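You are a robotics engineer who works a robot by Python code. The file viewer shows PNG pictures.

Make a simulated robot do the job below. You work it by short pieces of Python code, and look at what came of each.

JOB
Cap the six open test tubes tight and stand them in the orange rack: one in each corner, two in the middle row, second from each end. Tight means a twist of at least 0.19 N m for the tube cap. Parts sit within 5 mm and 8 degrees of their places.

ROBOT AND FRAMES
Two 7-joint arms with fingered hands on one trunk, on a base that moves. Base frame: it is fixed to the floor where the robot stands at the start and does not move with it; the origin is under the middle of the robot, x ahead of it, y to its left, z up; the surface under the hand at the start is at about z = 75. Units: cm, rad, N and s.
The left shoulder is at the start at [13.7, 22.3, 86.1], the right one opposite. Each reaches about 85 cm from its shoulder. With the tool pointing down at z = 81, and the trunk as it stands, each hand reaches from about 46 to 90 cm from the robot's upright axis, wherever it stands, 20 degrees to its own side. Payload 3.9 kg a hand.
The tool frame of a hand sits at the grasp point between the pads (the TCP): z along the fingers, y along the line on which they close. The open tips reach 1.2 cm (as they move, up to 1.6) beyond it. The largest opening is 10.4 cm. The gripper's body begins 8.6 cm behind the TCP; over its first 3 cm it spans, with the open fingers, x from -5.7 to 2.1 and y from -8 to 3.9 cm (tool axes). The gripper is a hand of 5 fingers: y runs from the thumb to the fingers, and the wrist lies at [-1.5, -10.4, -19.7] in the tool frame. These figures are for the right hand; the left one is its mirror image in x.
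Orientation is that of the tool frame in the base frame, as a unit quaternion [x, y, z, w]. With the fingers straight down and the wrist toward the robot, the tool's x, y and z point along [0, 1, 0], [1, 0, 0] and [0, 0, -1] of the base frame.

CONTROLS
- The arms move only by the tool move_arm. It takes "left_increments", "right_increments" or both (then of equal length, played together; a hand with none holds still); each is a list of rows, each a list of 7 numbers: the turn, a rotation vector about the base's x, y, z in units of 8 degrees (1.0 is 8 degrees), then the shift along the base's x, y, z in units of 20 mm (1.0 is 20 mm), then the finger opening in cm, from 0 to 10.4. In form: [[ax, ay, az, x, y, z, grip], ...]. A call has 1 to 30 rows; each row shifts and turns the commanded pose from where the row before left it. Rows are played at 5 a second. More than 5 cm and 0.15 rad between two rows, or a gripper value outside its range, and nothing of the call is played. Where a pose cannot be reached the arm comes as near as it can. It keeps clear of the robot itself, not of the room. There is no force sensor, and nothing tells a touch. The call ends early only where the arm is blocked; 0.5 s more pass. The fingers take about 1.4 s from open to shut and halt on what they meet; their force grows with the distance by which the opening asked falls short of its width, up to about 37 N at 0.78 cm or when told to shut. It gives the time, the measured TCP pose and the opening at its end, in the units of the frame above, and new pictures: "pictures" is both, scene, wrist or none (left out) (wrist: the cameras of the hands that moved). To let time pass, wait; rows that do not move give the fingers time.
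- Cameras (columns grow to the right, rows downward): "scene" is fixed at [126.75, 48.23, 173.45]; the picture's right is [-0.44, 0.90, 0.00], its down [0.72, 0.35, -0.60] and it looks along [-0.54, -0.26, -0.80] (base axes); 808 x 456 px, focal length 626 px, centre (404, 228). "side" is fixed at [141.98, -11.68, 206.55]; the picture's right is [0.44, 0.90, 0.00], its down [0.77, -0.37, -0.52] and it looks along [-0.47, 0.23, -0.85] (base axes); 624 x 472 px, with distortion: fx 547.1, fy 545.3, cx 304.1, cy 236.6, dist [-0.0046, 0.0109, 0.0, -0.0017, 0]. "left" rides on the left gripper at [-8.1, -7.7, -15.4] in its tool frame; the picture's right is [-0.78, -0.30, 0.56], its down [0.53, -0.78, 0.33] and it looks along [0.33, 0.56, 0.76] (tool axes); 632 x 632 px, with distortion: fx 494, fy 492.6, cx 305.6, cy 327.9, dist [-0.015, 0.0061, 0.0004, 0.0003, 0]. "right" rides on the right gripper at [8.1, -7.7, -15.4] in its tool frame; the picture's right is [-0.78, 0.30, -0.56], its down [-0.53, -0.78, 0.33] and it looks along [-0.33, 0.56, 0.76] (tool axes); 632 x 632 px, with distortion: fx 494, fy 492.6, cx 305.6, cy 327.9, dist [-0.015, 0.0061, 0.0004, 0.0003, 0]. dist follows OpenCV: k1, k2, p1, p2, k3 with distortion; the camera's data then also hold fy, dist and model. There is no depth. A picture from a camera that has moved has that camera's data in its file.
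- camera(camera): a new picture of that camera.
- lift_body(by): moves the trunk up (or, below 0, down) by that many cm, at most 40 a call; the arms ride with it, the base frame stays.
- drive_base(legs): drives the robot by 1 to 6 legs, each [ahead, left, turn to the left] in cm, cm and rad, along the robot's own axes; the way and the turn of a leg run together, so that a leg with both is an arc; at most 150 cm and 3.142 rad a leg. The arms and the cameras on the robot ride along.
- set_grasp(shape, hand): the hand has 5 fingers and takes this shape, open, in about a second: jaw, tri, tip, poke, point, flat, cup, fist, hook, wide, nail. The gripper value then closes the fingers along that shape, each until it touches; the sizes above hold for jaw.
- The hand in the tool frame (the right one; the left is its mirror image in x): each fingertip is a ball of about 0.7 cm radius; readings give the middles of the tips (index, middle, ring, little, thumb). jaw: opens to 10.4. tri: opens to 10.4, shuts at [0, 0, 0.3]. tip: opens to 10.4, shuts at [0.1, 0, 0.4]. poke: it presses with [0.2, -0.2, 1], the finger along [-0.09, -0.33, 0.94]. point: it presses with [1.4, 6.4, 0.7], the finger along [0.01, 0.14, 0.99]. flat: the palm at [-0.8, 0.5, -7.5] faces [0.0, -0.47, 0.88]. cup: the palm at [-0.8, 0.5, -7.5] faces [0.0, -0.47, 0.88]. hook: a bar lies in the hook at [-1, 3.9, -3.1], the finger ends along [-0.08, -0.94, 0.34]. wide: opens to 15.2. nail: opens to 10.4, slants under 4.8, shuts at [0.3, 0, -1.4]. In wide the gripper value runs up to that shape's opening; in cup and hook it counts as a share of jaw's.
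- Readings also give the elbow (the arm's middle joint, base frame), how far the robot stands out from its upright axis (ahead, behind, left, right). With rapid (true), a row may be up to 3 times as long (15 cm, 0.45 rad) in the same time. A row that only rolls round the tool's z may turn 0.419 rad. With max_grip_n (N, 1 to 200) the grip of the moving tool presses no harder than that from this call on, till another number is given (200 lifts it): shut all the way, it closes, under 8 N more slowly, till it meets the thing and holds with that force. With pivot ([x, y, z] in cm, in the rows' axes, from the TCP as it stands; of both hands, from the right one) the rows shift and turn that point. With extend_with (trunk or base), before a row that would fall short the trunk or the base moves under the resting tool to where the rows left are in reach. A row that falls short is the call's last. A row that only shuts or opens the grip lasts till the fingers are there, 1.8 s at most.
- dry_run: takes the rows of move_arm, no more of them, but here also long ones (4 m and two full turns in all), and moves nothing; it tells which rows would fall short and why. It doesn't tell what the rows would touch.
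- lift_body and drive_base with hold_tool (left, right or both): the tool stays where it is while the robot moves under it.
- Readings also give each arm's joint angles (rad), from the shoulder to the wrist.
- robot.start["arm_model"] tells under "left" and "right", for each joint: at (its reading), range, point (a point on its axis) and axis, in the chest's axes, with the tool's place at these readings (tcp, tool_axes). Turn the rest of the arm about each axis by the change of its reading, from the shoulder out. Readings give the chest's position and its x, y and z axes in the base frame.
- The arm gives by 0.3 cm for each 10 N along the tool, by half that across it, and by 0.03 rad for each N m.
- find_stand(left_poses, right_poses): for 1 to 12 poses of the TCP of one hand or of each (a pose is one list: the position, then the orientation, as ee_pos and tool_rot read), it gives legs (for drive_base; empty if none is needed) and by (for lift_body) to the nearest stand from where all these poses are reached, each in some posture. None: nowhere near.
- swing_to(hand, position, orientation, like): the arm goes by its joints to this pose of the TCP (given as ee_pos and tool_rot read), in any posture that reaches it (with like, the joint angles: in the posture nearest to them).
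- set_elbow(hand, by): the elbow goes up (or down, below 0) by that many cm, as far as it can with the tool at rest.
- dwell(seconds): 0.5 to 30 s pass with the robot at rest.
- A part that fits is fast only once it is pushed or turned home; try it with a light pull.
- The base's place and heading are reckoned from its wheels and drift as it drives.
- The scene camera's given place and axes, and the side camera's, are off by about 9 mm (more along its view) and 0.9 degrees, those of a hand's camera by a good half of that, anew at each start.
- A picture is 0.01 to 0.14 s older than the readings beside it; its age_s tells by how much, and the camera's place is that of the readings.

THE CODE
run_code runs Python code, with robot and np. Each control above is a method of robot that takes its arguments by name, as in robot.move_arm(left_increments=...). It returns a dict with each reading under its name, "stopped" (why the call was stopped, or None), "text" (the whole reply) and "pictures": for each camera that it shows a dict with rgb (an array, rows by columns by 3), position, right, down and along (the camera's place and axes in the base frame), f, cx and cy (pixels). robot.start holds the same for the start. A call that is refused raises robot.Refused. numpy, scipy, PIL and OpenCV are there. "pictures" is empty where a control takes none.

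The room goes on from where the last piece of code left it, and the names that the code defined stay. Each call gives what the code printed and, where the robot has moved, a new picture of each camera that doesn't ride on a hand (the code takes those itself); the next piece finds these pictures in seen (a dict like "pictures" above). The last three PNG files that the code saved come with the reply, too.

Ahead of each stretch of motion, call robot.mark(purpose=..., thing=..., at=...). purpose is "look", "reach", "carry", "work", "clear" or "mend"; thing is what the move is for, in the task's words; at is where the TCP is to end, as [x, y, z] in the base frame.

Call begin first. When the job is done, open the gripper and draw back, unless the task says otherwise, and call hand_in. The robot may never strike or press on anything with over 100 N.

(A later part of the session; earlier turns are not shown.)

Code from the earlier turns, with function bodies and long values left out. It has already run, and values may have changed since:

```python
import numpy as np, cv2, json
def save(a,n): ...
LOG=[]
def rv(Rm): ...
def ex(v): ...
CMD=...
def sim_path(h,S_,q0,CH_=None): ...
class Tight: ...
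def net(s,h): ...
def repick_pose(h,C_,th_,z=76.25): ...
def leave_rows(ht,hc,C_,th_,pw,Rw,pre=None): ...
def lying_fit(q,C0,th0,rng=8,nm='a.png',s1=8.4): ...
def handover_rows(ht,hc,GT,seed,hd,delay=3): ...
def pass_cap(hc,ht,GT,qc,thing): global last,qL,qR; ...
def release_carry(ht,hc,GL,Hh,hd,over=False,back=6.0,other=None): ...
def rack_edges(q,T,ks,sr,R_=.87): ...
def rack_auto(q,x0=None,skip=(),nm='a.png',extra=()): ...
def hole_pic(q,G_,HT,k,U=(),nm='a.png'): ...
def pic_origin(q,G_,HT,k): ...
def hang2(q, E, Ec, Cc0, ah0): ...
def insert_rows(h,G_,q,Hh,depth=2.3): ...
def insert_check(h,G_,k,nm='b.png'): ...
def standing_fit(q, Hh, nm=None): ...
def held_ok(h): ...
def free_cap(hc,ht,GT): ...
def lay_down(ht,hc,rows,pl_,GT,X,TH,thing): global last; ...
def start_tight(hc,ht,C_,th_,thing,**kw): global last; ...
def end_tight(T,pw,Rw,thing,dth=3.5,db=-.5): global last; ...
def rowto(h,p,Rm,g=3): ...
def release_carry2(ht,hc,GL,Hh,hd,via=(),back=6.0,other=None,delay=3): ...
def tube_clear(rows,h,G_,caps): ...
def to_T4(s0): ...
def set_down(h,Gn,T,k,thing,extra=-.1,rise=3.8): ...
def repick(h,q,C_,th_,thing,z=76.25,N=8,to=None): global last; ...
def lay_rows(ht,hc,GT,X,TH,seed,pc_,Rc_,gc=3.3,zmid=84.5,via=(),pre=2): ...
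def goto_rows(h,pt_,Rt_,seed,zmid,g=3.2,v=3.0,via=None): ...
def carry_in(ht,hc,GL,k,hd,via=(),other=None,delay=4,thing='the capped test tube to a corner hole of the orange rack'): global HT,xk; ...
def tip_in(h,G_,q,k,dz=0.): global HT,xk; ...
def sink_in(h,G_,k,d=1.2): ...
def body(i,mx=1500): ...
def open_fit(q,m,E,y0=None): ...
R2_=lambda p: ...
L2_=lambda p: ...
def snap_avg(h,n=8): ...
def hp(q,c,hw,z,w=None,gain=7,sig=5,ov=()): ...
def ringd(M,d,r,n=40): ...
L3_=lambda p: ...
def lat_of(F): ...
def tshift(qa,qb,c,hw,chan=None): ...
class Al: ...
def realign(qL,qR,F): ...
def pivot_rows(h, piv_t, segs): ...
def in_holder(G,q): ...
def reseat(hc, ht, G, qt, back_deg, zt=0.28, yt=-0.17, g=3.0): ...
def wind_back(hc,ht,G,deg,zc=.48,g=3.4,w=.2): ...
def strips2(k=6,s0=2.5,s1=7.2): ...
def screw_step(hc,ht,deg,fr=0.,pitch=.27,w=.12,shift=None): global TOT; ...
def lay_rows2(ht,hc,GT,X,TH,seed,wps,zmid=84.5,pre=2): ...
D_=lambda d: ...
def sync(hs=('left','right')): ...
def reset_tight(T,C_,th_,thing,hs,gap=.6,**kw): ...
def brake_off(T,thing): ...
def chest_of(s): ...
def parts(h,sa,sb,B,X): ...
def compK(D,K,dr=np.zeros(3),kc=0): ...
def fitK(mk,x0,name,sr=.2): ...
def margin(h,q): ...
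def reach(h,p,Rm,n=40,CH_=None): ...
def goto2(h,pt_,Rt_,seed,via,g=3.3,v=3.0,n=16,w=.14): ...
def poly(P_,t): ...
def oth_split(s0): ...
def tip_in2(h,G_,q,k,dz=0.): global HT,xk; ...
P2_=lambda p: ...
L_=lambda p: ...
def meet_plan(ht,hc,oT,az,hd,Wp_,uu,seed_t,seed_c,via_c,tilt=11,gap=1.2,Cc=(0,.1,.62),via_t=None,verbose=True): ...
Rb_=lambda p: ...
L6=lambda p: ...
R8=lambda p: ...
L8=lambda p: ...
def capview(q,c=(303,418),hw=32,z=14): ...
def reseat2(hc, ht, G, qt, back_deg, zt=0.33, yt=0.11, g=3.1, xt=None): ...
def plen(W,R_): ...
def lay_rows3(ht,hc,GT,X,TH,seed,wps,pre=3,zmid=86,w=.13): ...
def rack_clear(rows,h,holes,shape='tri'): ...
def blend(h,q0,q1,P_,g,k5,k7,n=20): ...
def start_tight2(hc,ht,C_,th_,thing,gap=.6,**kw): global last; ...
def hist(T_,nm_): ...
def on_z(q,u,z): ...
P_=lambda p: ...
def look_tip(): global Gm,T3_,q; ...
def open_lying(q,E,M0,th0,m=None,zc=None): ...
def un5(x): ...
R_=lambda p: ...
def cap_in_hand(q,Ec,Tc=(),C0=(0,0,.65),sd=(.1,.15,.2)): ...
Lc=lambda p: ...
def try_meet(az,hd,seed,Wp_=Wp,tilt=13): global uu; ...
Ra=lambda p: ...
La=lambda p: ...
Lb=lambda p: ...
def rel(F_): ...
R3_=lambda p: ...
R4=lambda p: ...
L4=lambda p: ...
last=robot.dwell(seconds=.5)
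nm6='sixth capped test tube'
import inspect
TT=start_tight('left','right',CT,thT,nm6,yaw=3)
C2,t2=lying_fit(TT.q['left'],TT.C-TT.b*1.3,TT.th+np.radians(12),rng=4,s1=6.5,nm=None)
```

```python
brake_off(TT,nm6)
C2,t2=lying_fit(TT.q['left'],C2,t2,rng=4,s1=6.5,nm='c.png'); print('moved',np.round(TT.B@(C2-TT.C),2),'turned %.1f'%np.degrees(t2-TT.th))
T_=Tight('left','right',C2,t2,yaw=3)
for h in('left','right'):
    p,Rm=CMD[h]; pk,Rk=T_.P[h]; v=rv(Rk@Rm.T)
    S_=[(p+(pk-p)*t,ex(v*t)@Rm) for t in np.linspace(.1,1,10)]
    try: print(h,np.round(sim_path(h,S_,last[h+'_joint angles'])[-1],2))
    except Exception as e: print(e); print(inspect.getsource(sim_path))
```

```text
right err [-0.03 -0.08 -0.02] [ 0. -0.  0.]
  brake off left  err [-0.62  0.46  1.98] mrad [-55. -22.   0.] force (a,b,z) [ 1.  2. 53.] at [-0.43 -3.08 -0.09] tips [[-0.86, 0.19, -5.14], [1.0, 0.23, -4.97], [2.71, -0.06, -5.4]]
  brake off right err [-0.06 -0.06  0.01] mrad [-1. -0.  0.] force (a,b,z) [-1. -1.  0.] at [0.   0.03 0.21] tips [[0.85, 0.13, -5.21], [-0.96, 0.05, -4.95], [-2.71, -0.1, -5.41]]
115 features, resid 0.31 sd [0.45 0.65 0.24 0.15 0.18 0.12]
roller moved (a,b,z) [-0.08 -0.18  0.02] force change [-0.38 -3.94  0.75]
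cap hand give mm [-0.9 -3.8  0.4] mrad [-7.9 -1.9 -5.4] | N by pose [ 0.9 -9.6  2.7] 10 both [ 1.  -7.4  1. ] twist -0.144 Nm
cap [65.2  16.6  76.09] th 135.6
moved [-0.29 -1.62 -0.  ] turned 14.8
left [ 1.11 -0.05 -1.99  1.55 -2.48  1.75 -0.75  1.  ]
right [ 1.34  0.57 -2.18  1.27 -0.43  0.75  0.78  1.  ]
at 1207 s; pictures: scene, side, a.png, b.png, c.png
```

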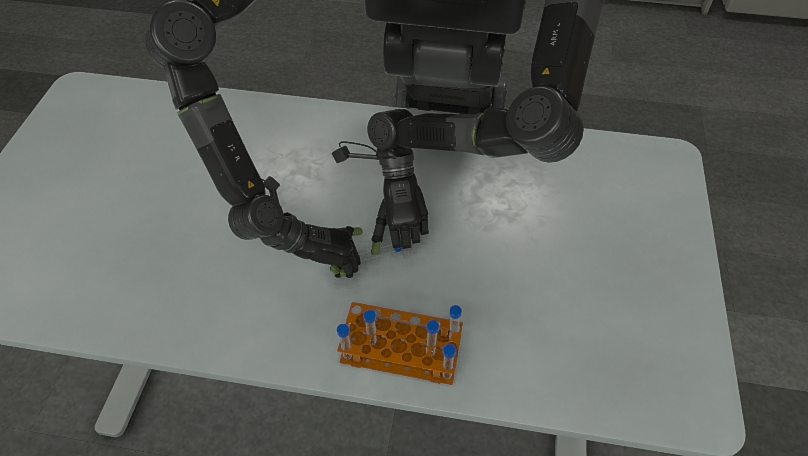

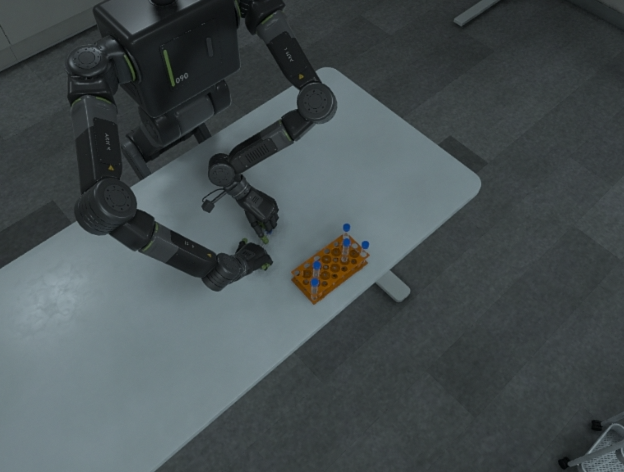

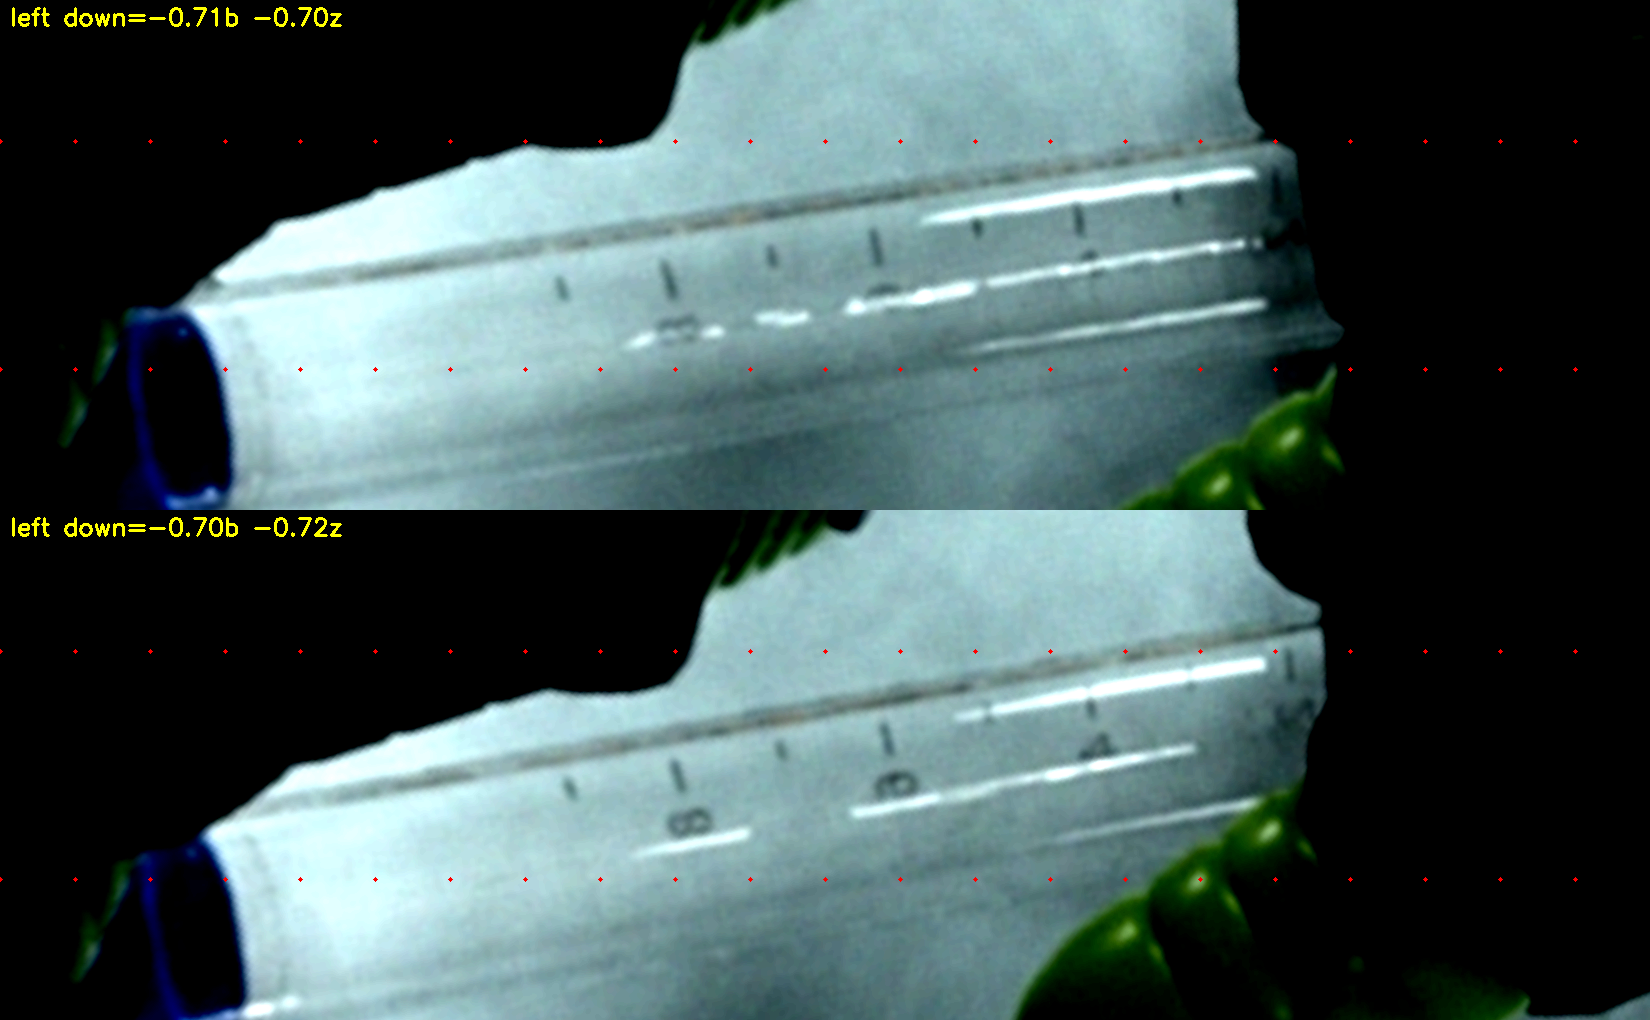

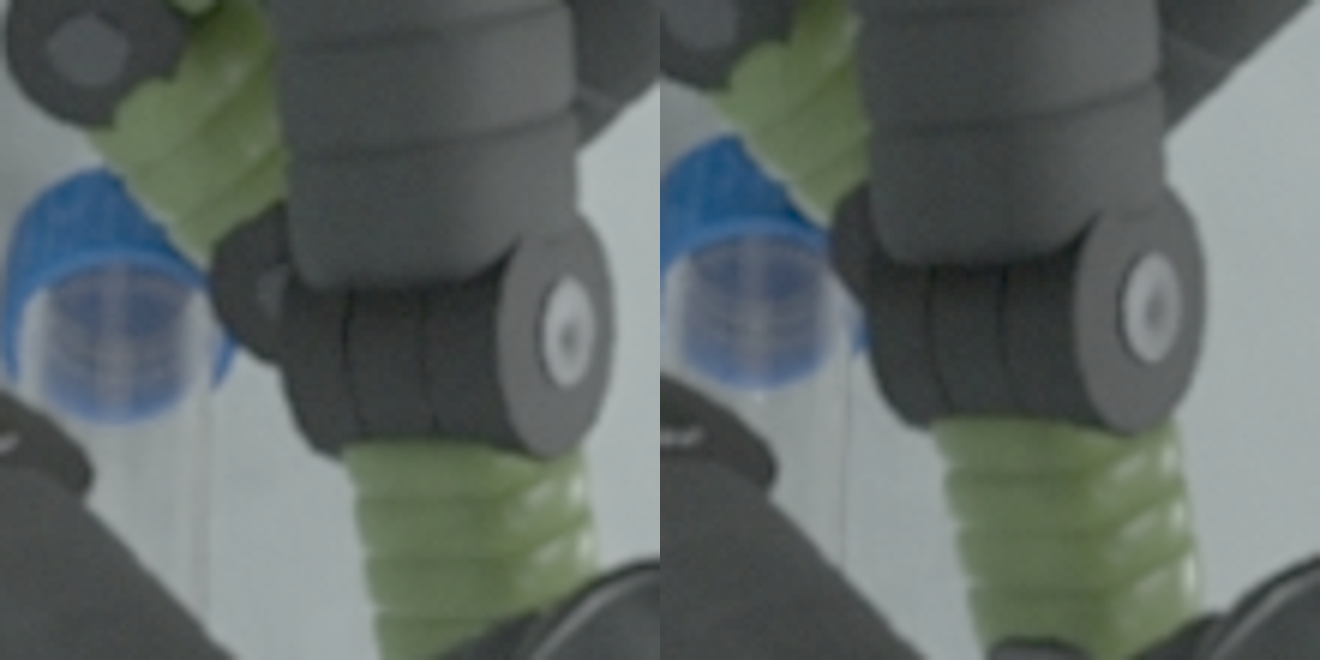

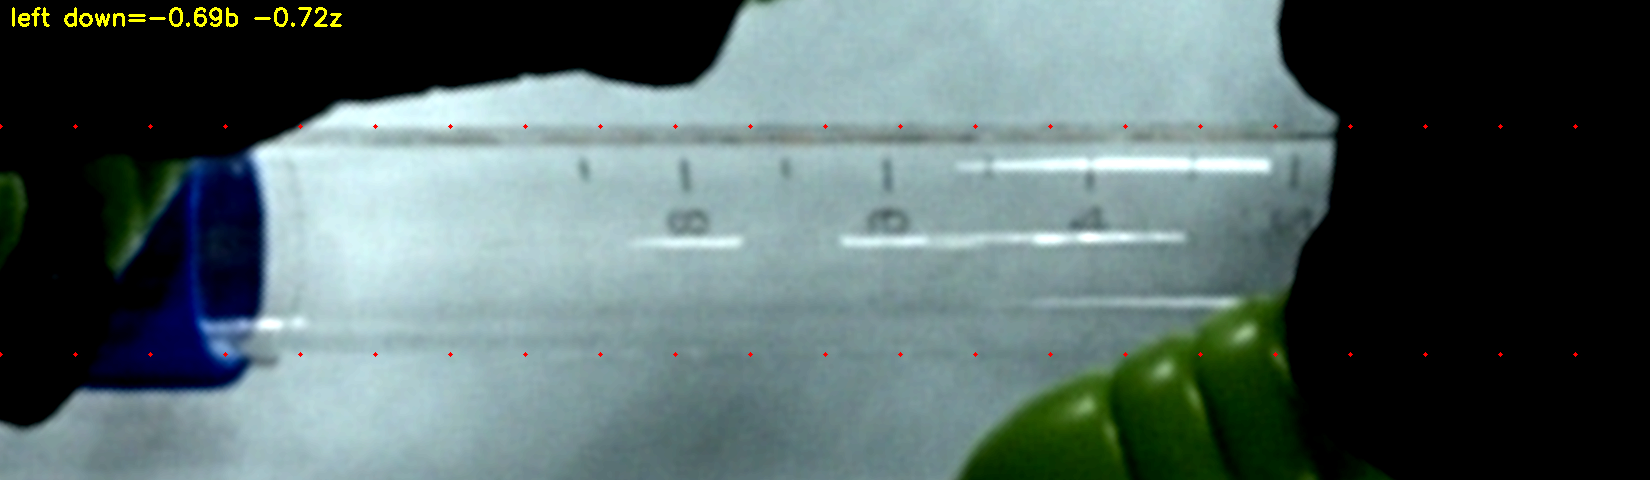

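```python
print([np.round(j['range'],2).tolist() for j in robot.start['arm_model']['left']['joints']] if isinstance(robot.start['arm_model']['left'],dict) and 'joints' in robot.start['arm_model']['left'] else list(robot.start['arm_model']['left'].keys()))
T5a=TT
TT=reset_tight(T5a,C2,t2,nm6,('left',),yaw=3); print(last['stopped']); TT.errs('hover')
save(np.hstack([TT.q['left']['rgb'],TT.q['right']['rgb']]),'a.png')
```

```text
['at', 'range', 'point', 'axis', 'slides', 'tcp', 'tool_axes']
2.2
   left err [-0.06  0.03  0.17] [ 0.  0. -0.]
   right err [ 0.25 -0.   -0.06] [ 0. -0.  0.]
left bookkeeping off by [-0.05 -0.   -0.01]
right bookkeeping off by [ 0.07  0.03 -0.08]
cap [65.12 16.68 76.09] th 134.2
moved [0.11 0.   0.  ] turned -1.4
None
  hover left  err [0.07 0.07 0.17] mrad [ 1.  4. -1.] force (a,b,z) [2. 1. 5.] at [0.11 0.03 0.76] tips [[-0.74, 0.09, -5.19], [1.0, 0.23, -4.97], [2.71, -0.06, -5.4]]
  hover right err [-0.13  0.15  0.  ] mrad [-3.  2.  4.] force (a,b,z) [-3.  4. -0.] at [-0.15  0.23  0.53] tips [[0.85, 0.13, -5.21], [-0.96, 0.05, -4.95], [-2.71, -0.1, -5.41]]
at 1210 s; pictures: scene, side, c.png, a.png
```

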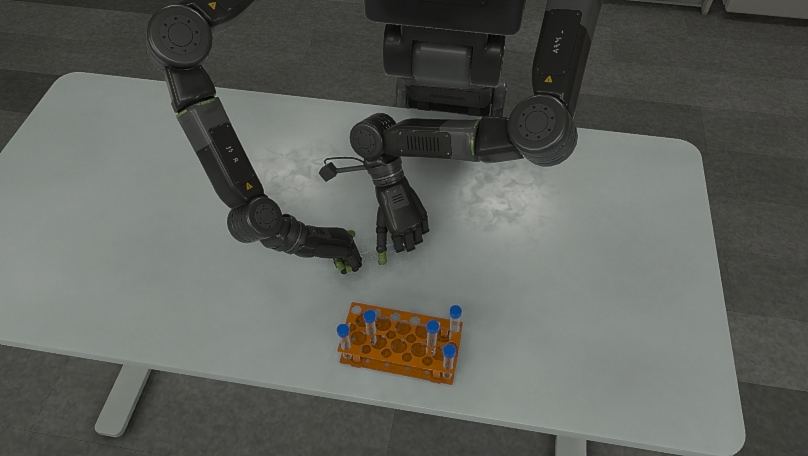

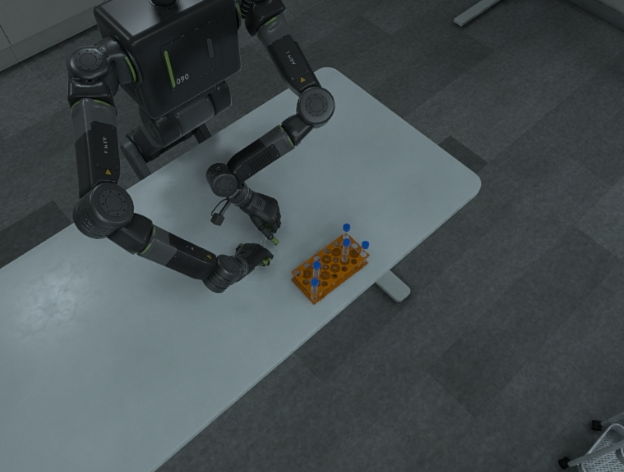

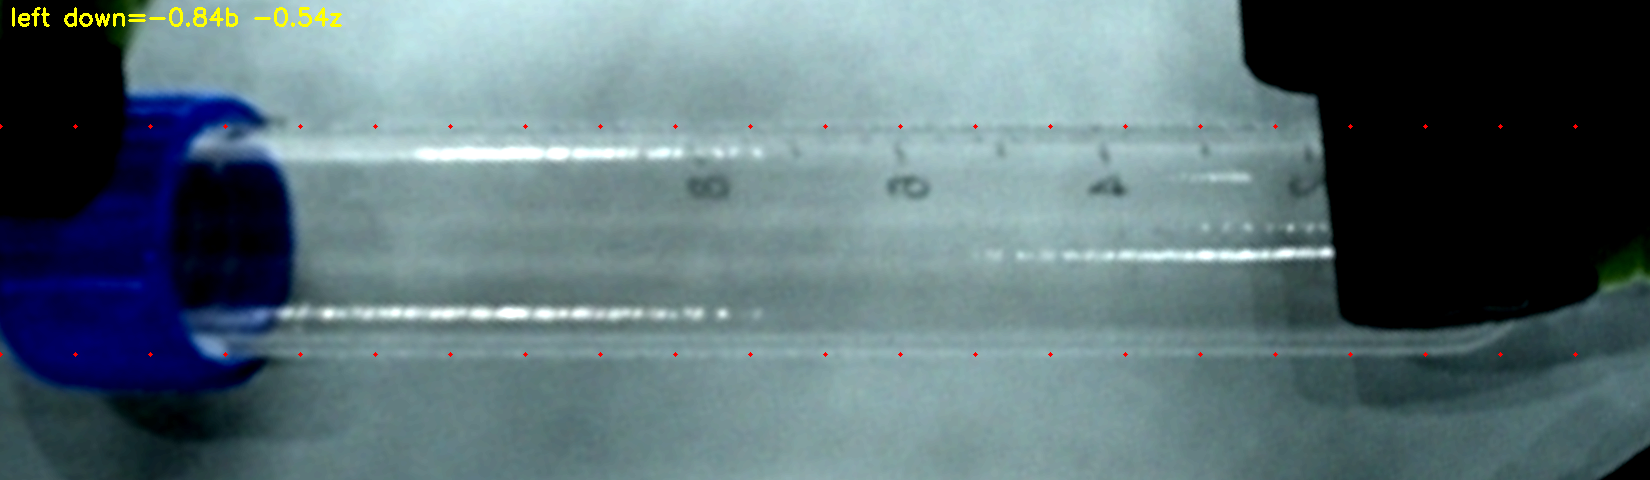

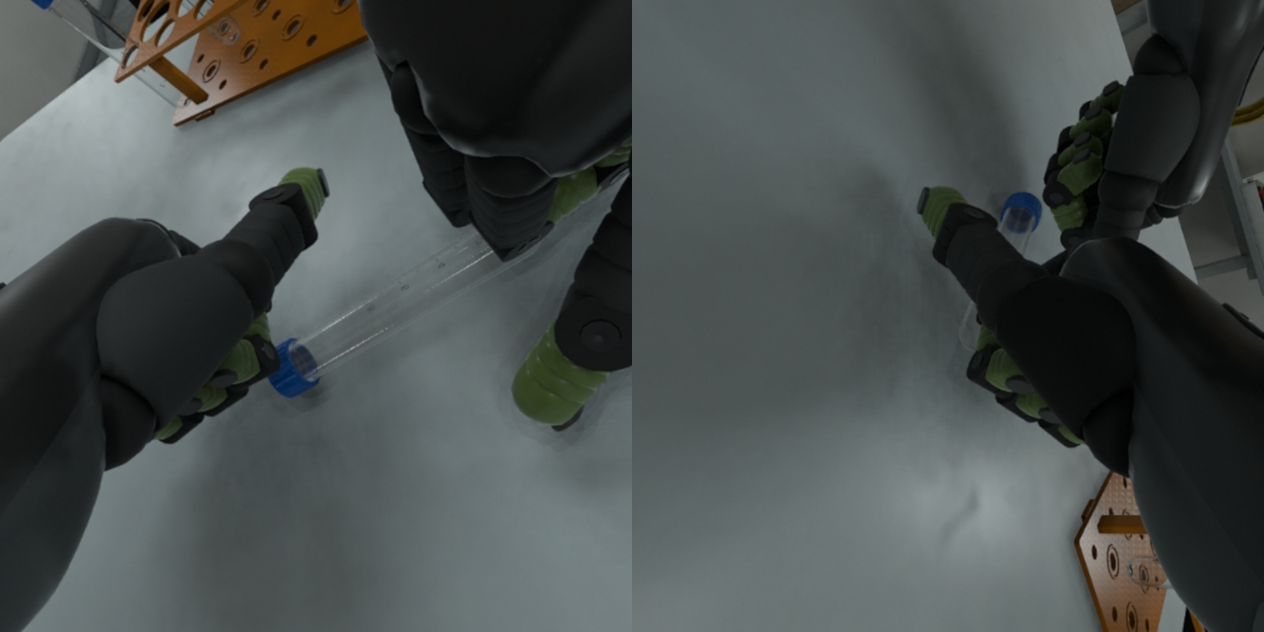

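```python
To=TT; TT=Tight('left','right',To.seen[0],To.seen[1],yaw=3); TT.S=To.S; TT.q=To.q; TT.hov=To.hov
TT.press(Nc=52,Nb=55,pre=2); print(last['stopped']); TT.pics(2)
C2,t2=lying_fit(TT.q['left'],TT.C,TT.th,rng=4,s1=6.5,nm=None); print('moved',np.round(TT.B@(C2-TT.C),2),'turned %.1f'%np.degrees(t2-TT.th))
```

```text
2.8
   left err [ 0.76 -0.26  1.79] [ 0.   -0.03  0.  ]
   right err [0.12 0.61 2.24] [ 0.03  0.03 -0.  ]
  pressed left  err [-0.69  0.35  1.83] mrad [-23. -18.   4.] force (a,b,z) [-4.  6. 43.] at [-0.13  0.28 -0.32] tips [[-0.8, 0.21, -5.68], [1.0, 0.23, -4.97], [2.71, -0.06, -5.4]]
  pressed right err [0.31 0.5  2.2 ] mrad [-1. 40. -5.] force (a,b,z) [ 2.  3. 51.] at [ 0.02  0.02 -0.27] tips [[0.64, 0.18, -5.24], [-0.88, 0.25, -4.98], [-2.71, -0.1, -5.41]]
None
cap [65.19 16.57 76.08] th 134.8
moved [-0.13 -0.02 -0.01] turned 0.6
at 1212 s; pictures: scene, side, a.png, b.png
```

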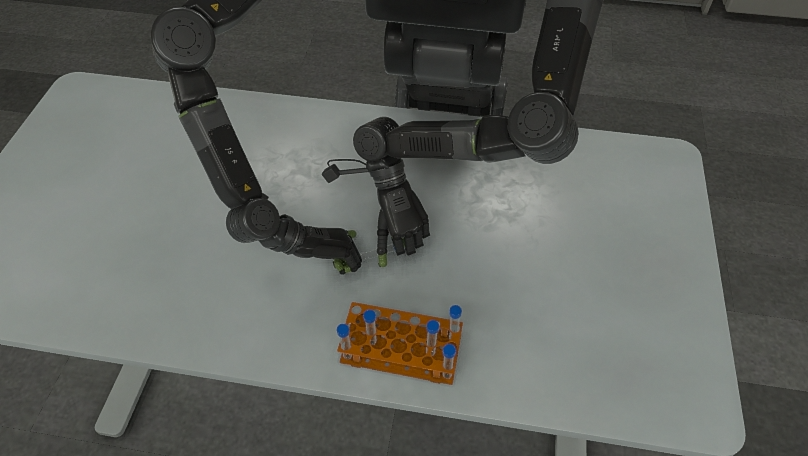

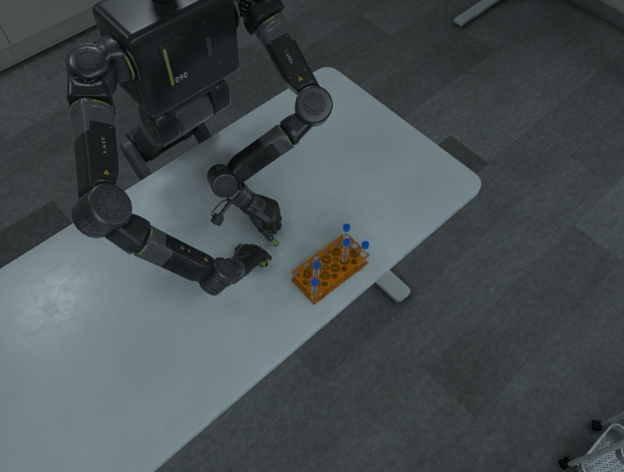

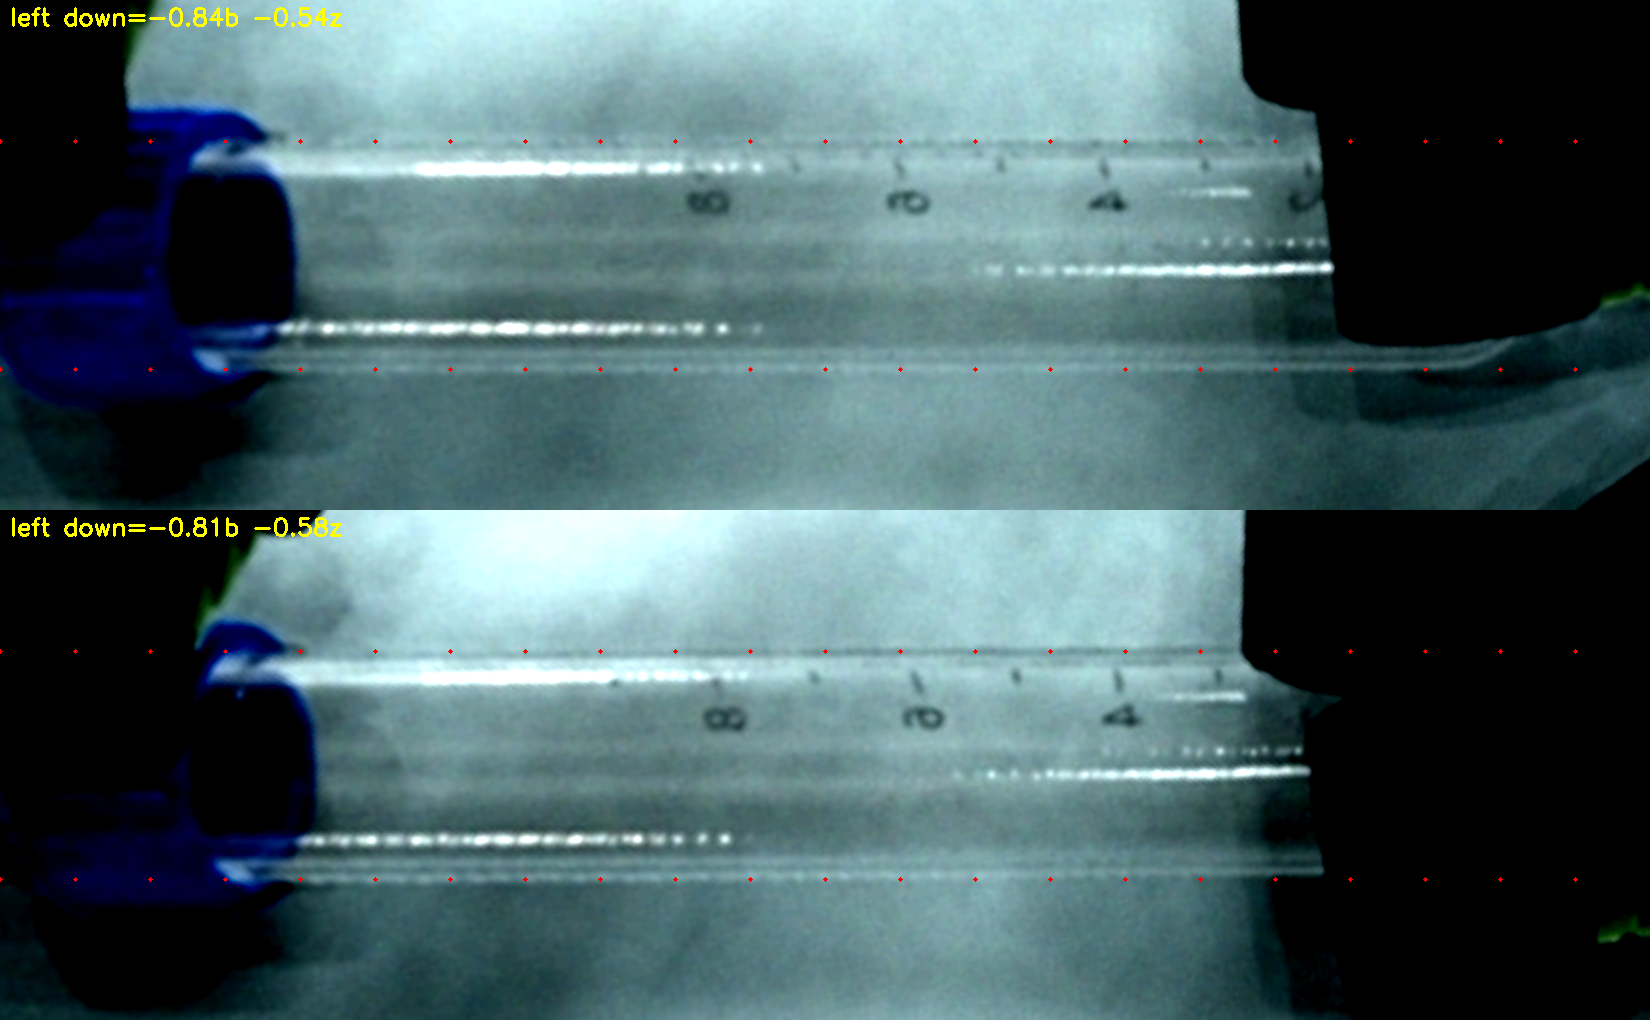

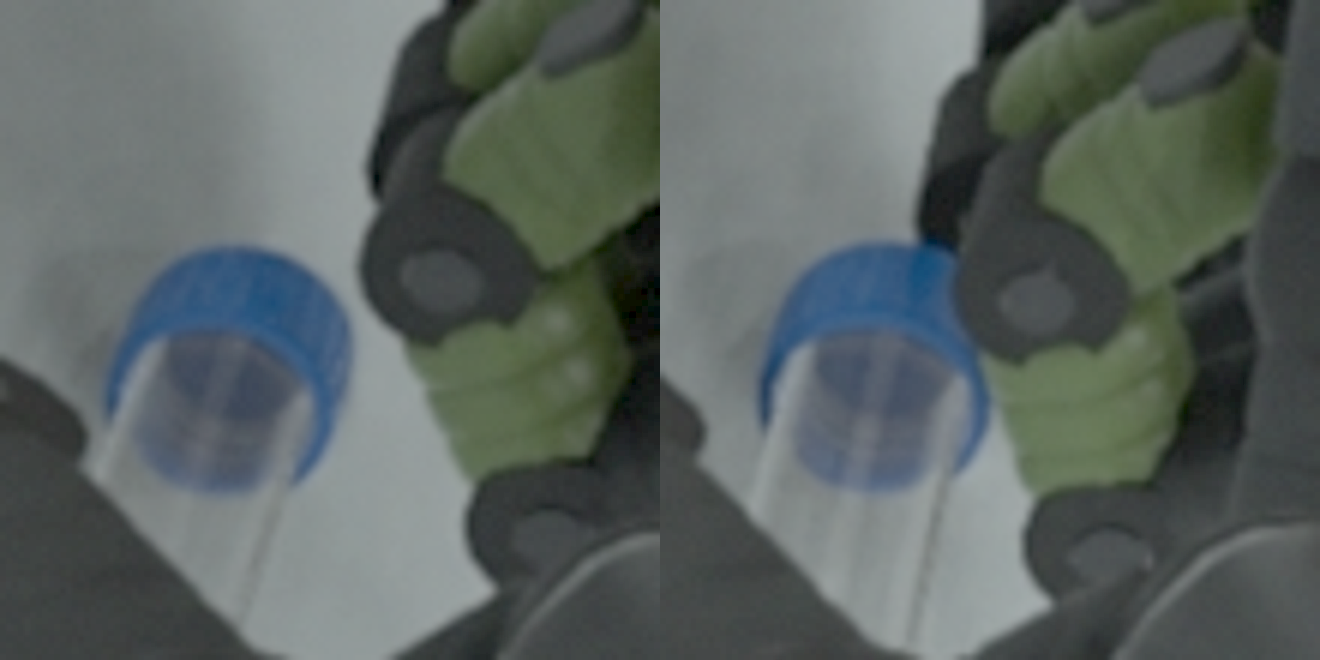

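```python
TT.roll(Fb=23,db=.15,dc=1.35,ub=-.03,uc=-.12); print(last['stopped']); TT.pics(2); hist(TT,'T5b')
C2,t2=lying_fit(TT.q['left'],TT.C-TT.b*.7,TT.th+np.radians(6),rng=4,s1=6.5,nm=None); print('moved',np.round(TT.B@(C2-TT.C),2),'turned %.1f'%np.degrees(t2-TT.th))
```

```text
right err [0.06 0.17 2.31] [ 0.14 -0.04  0.02]
   left err [2.16 0.94 2.37] [ 0.01 -0.05  0.02]
STOPPED stopped in row 6 (right hand): the arm was blocked; the commanded pose is now the measured one
  rolled left  err [0.08 0.07 0.01] mrad [ 0.  1. -2.] force (a,b,z) [2. 1. 1.] at [-0.41  0.06  0.09] tips [[-0.71, -0.29, -4.82], [1.0, 0.23, -4.97], [2.71, -0.06, -5.4]]
  rolled right err [ 0.12 -0.12  0.02] mrad [-1. -4. -1.] force (a,b,z) [ 3. -3.  1.] at [ 0.06  0.31 -0.12] tips [[0.77, 0.17, -5.2], [-1.1, -0.06, -5.01], [-2.71, -0.1, -5.41]]
stopped in row 6 (right hand): the arm was blocked; the commanded pose is now the measured one
T5b 0 l F[3. 1. 5.] e[0.08 0.07 0.17] w[ 2.  4. -1.] at b 0.01 | r F[-3.  4. -0.] e[-0.12  0.16  0.  ] w[-3.  2.  4.] at b 0.51
T5b 1 l F[-4.  6. 44.] e[-0.69  0.35  1.83] w[-23. -18.   4.] at b 0.28 | r F[ 3.  2. 51.] e[0.31 0.5  2.2 ] w[-1. 40. -5.] at b 0.02
T5b 2 l F[2. 1. 1.] e[0.08 0.07 0.01] w[ 0.  1. -2.] at b 0.06 | r F[ 3. -4.  1.] e[ 0.12 -0.12  0.02] w[-1. -4. -1.] at b 0.31
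cap [65.13 16.57 76.08] th 136.2
moved [-0.09 -0.07 -0.01] turned 2.0
at 1214 s; pictures: scene, side, a.png, b.png
```

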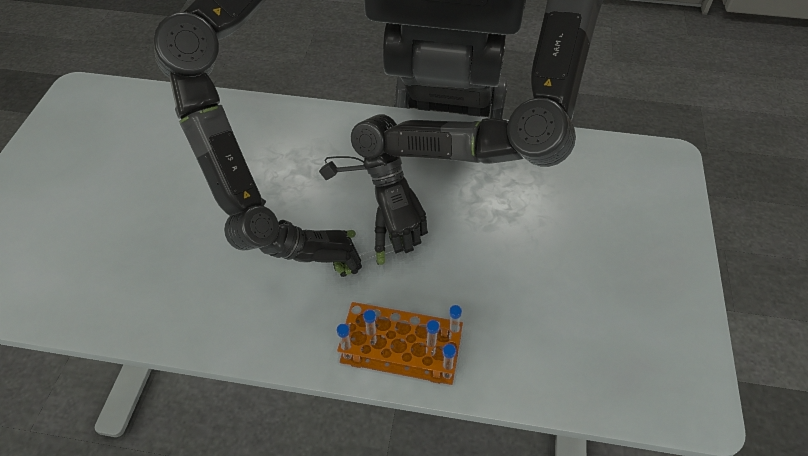

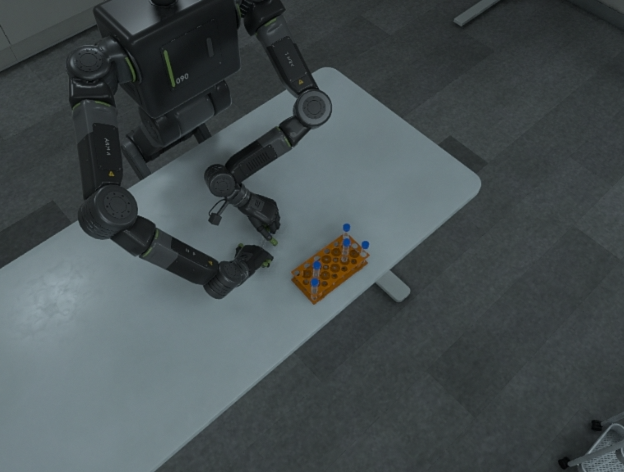

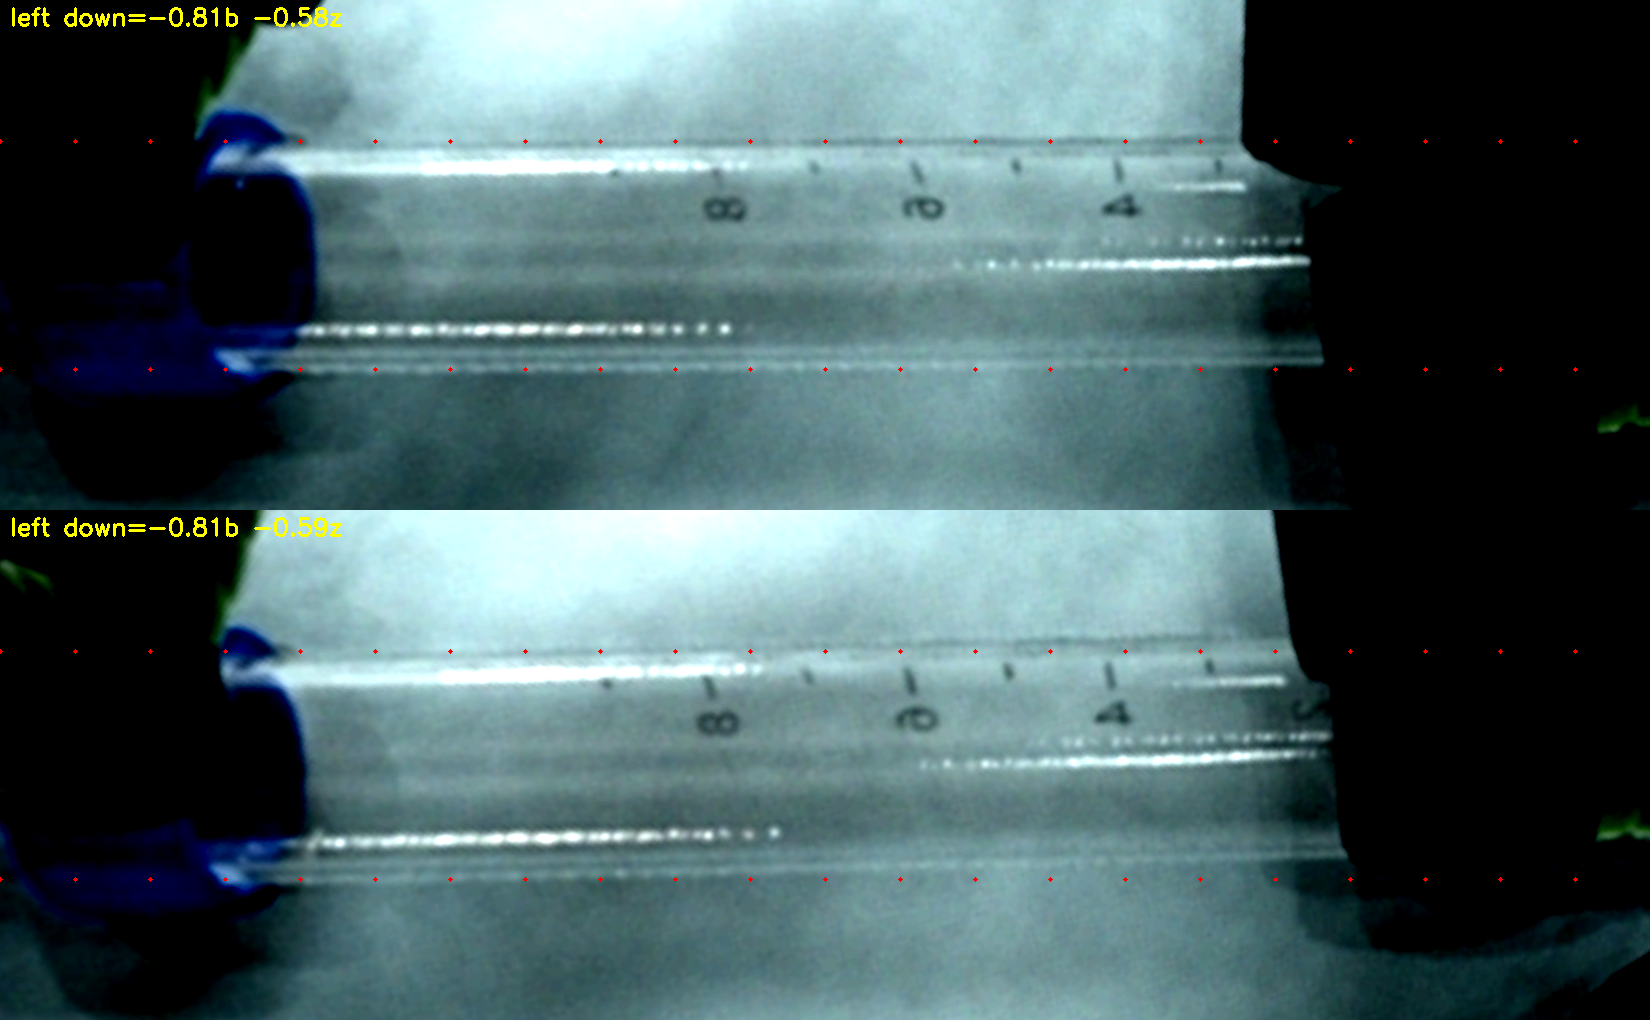

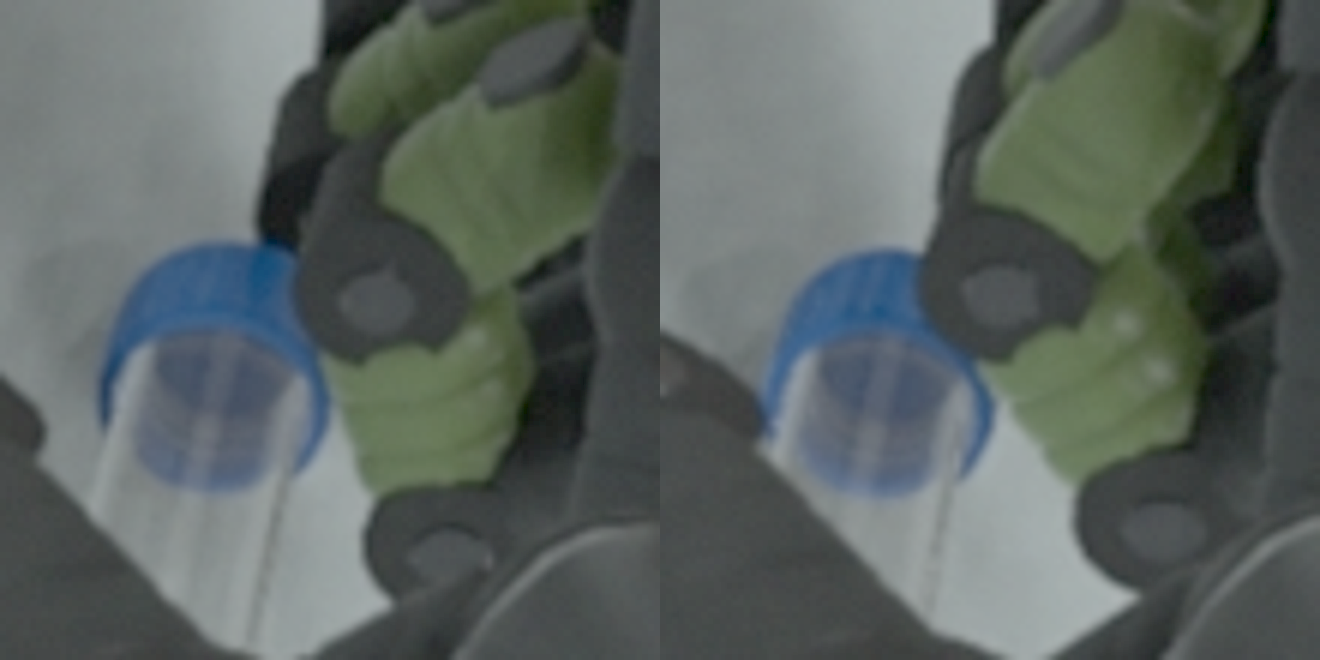

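```python
print(last['text'][:1500])
print(np.round(T5a.D('right')*100,2)); print(np.round(TT.D('right')*100,2))
for T_,n_ in((T5a,'a'),(TT,'b')):
    for S_ in T_.S:
        q=S_['right']; p,Rm=q['tool']; pc_,Rc_=S_['cmd']['right']; print(n_,'%.2f %.3f'%(np.linalg.norm(p-pc_),np.linalg.norm(rv(Rm@Rc_.T))),np.round(q['state']['right_joint angles'],2),np.round(q['state']['left_joint angles'],2))
```

```text
time: 1213.3
left_ee_pos: [64.02, 16.18, 74.27]
left_tool_rot: [0.356, 0.934, 0.035, -0.008]
left_grip_width: 0.27
left_shape: hook
left_fingertips: [[-0.71, -0.29, -4.82], [1.0, 0.23, -4.97], [2.71, -0.06, -5.4], [4.41, -0.22, -6.19], [-4.89, 4.83, -4.2]]
left_joint angles: [1.005, -0.023, -1.897, 1.557, -2.655, 1.831, -0.815]
left_elbow: [52.09, 36.97, 102.37]
right_ee_pos: [74.03, 9.48, 73.54]
right_tool_rot: [-0.407, 0.901, 0.126, 0.084]
right_grip_width: 0.23
right_shape: hook
right_fingertips: [[0.77, 0.17, -5.2], [-1.1, -0.06, -5.01], [-2.71, -0.1, -5.41], [-4.4, -0.33, -6.2], [5.01, 4.81, -4.12]]
right_joint angles: [1.297, 0.555, -2.131, 1.182, -0.393, 0.862, 0.768]
right_elbow: [67.31, -18.81, 111.64]
left joints allow a turn about the tool's z of: [2.094, -4.712]
right joints allow a turn about the tool's z of: [2.443, -2.967]
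trunk travel left (down, up): [-32.6, 6.6]
robot x, y, heading: [29.56, 10.22, 0.26]
stands out: [52.4, 35.1, 28.0, 46.1]
chest position: [27.4, 9.65, 121.13]
chest axes: [[0.9649, 0.2621, -0.0187], [-0.2621, 0.965, 0.0014], [0.0184, 0.0035, 0.9998]]
stopped in row 6 (right hand): the arm was blocked; the commanded pose is now the measured one
[[ 2.6  -3.39 -0.33]
 [-4.95 -2.37 -0.68]
 [-0.42 -0.63 -4.62]]
[[ 3.2  -2.57 -0.42]
 [-4.33 -3.51 -0.66]
 [-0.18 -0.76 -4.59]]
a 0.05 0.001 [ 1.45  0.62 -2.38  1.48 -0.09  0.44  0.69] [ 1.27 -0.03 -2.16  1.66 -2.47  1.54 -0.81]
a 2.28 0.046 [ 1.38  0.63 -2.3   1.41 -0.12  0.51  0.68] [ 1.25 -0.03 -2.18  1.63 -2.51  1.53 -0.79]
a 2.11 0.054 [ 1.36  0.57 -2.25  1.27 -0.28  0.7   0.94] [ 1.19 -0.02 -2.13  1.65 -2.57  1.61 -0.81]
a 2.08 0.053 [ 1.34  0.55 -2.22  1.21 -0.32  0.77  1.01] [ 1.15 -0.02 -2.1   1.67 -2.61  1.66 -0.81]
a 0.09 0.001 [ 1.4   0.55 -2.27  1.29 -0.35  0.7   1.09] [ 1.15 -0.03 -2.11  1.68 -2.62  1.68 -0.8 ]
b 0.20 0.005 [ 1.35  0.58 -2.17  1.28 -0.44  0.75  0.78] [ 1.06 -0.02 -1.92  1.57 -2.54  1.8  -0.8 ]
b 2.28 0.040 [ 1.3   0.58 -2.13  1.23 -0.4   0.78  0.75] [ 1.05 -0.03 -1.95  1.54 -2.58  1.76 -0.8 ]
b 0.17 0.004 [ 1.3   0.56 -2.13  1.18 -0.39  0.86  0.77] [ 1.   -0.02 -1.9   1.56 -2.66  1.83 -0.82]
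at 1214 s; pictures: none, as the robot has not moved
```

```python
seen_=set()
for k_,v_ in list(globals().items()):
    if type(v_).__name__=='Tight' and id(v_.S) not in seen_:
        seen_.add(id(v_.S)); o=[]
        for S_ in v_.S:
            try:
                q=S_[v_.ht]; p,Rm=q['tool']; pc_,Rc_=S_['cmd'][v_.ht]; ql=S_[v_.hc]; o.append('%s/%.3f z%.2f L%.2f'%(np.round(v_.B@(p-pc_),2),np.linalg.norm(rv(Rm@Rc_.T)),(p-v_.P[v_.ht][0])[2],np.linalg.norm(ql['tool'][0]-S_['cmd'][v_.hc][0])))
            except Exception as e: o.append('?')
        print(k_,v_.ht,'th %.0f'%np.degrees(v_.th),' | '.join(o))
print(len(LOG)); 
for L_ in LOG[-1:]: print(type(L_), str(L_)[:300])
import re
for i in range(560,745):
    try: b_=body(i)
    except Exception: continue
    for m_ in re.findall(r'\.(?:press|roll)\([^)]*\)',b_): print(i,m_)
```

```text
T_ right th 134 [-0.12  0.16  0.  ]/0.005 z0.53 L0.20 | [0.31 0.5  2.2 ]/0.040 z-0.27 L1.99 | [ 0.12 -0.12  0.02]/0.004 z-0.12 L0.10
T0_ right th 130 [0.37 0.19 2.06]/0.025 z-0.23 L2.20 | [ 0.45 -0.46  2.04]/0.041 z-0.26 L2.49 | [-0.04  0.11 -0.03]/0.016 z0.46 L2.29
T2 right th 126 
T1_ right th 115 [0.04 0.09 0.08]/0.004 z0.68 L0.29 | [0.54 0.26 2.08]/0.045 z-0.22 L2.12 | [ 0.67 -0.41  2.06]/0.052 z-0.26 L2.46 | [ 0.51 -0.41  1.94]/0.054 z-0.38 L2.44 | [ 0.03 -0.04  0.01]/0.008 z0.27 L2.25
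Tt right th 115 
TTold right th 126 [0.05 0.09 0.01]/0.001 z0.60 L0.19 | [0.49 0.27 2.07]/0.041 z-0.31 L2.12 | [ 0.5  -0.39  2.15]/0.054 z-0.29 L2.44 | [0.11 0.02 0.02]/0.003 z0.38 L2.26
T2_ right th 128 
T2a right th 115 [ 0.1   0.02 -0.18]/0.003 z0.55 L0.17 | [0.56 0.4  2.19]/0.043 z-0.19 L2.04 | [ 0.82 -0.26  2.13]/0.051 z-0.31 L2.48 | [ 0.65 -0.2   2.14]/0.054 z-0.34 L2.31 | [ 0.09 -0.   -0.12]/0.003 z0.19 L2.14
T5a right th 121 [ 0.   -0.02  0.04]/0.001 z0.64 L0.18 | [0.58 0.28 2.19]/0.046 z-0.19 L2.00 | [ 0.59 -0.28  2.  ]/0.054 z-0.41 L2.45 | [ 0.44 -0.39  2.  ]/0.053 z-0.45 L2.20 | [-0.06 -0.06  0.01]/0.001 z0.21 L2.13
550
<class 'dict'> {'stopped': 'stopped in row 6 (right hand): the arm was blocked; the commanded pose is now the measured one', 'text': "time: 1213.3\nleft_ee_pos: [64.02, 16.18, 74.27]\nleft_tool_rot: [0.356, 0.934, 0.035, -0.008]\nleft_grip_width: 0.27\nleft_shape: hook\nleft_fingertips: [[-0.71, -0.29, -4.82], [1.
570 .press(Nc=51,Nb=53,pre=1)
571 .roll(Fb=16,db=.2,dc=1.05,ub=.03)
572 .roll(' in l or '.press(' in l)
573 .roll(' in l or '.press(' in l or 'end_tight(' in l)
575 .roll(Fb=3,Fc=6,db=.15,dc=1.0,turn=3,uc=.14,ub=0)
581 .press(Nc=51.5,Nb=54.5,pre=1)
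582 .roll(Fb=18,db=.15,dc=1.05,ub=-.06)
666 .press(Nc=51.5,Nb=54.5,pre=1)
667 .roll(Fb=18,db=.15,dc=1.05,ub=-.06,uc=-.05)
668 .roll(Fb=3,Fc=6,db=.15,dc=1.0,turn=3,uc=.2,ub=-.03)
672 .press(Nc=52,Nb=55,pre=1)
673 .roll(Fb=21,db=.15,dc=1.35,ub=-.03,uc=-.05)
at 1214 s; pictures: none, as the robot has not moved
```

```python
for i,L_ in enumerate(LOG):
    if isinstance(L_,dict) and L_.get('stopped'): print(i,L_.get('time'),L_['stopped'][:60])
for h in('left','right'):
    (p1,R1),(p2,R2)=TT.S[1][h]['tool'],TT.S[2][h]['tool']; print(h,'moved',np.round(TT.B@(p2-p1),2),'deg',np.round(np.degrees(TT.B@rv(R2@R1.T)),1),'vs plan deg',np.round(np.degrees(TT.B@rv(R2@TT.P[h][1].T)),1))
print(np.round(TT.D('left')*100,2)); print(np.round(T5a.D('left')*100,2))
print(np.round(TT.B@TT.D('left')*100,2)); print(np.round(T5a.B@T5a.D('left')*100,2)); print(np.round(TT.B@TT.D('right')*100,2)); print(np.round(T5a.B@T5a.D('right')*100,2))
print(np.round(robot.start['arm_model']['left']['range'],2).tolist())
```

```text
129 255.3 stopped in row 3 (right hand): the arm was blocked; the comm
135 268.4 stopped in row 13 (right hand): the arm was blocked; the com
184 382.2 stopped in row 4 (right hand): the arm was blocked; the comm
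252 540.9 stopped in row 7 (right hand): the arm was blocked; the comm
253 543.4 stopped in row 9 (right hand): the arm was blocked; the comm
255 548.9 stopped in row 8 (right hand): the arm was blocked; the comm
265 571.3 stopped in row 2 (right hand): the arm was blocked; the comm
295 637.1 stopped in row 2 (right hand): the arm was blocked; the comm
307 661.3 stopped in row 4 (right hand): the arm was blocked; the comm
549 1213.3 stopped in row 6 (right hand): the arm was blocked; the comm
left moved [-0.27 -0.22  0.42] deg [-1.2 -0.5  0.7] vs plan deg [-2.5 -1.5  0.9]
right moved [0.03 0.29 0.15] deg [2.5 1.6 1.7] vs plan deg [2.4 3.9 1.4]
[[ 2.13 -2.76 -0.9 ]
 [-4.22 -4.65  0.86]
 [ 1.24 -0.05 -4.26]]
[[ 1.4  -3.2  -0.87]
 [-5.16 -3.58  0.86]
 [ 1.19 -0.31 -4.26]]
[[-4.51 -1.41  1.24]
 [-1.41 -5.22 -0.05]
 [ 1.24 -0.05 -4.26]]
[[-5.15 -1.44  1.19]
 [-1.44 -4.58 -0.31]
 [ 1.19 -0.31 -4.26]]
[[-5.34 -0.72 -0.18]
 [-0.72 -4.29 -0.76]
 [-0.18 -0.76 -4.59]]
[[-5.58 -0.3  -0.42]
 [-0.3  -4.12 -0.63]
 [-0.42 -0.63 -4.62]]
[[-1.15, 2.97], [-0.4, 2.57], [-2.57, 2.57], [0.03, 2.51], [-2.86, 2.86], [-2.01, 2.01], [-3.0, 3.0]]
at 1214 s; pictures: none, as the robot has not moved
```

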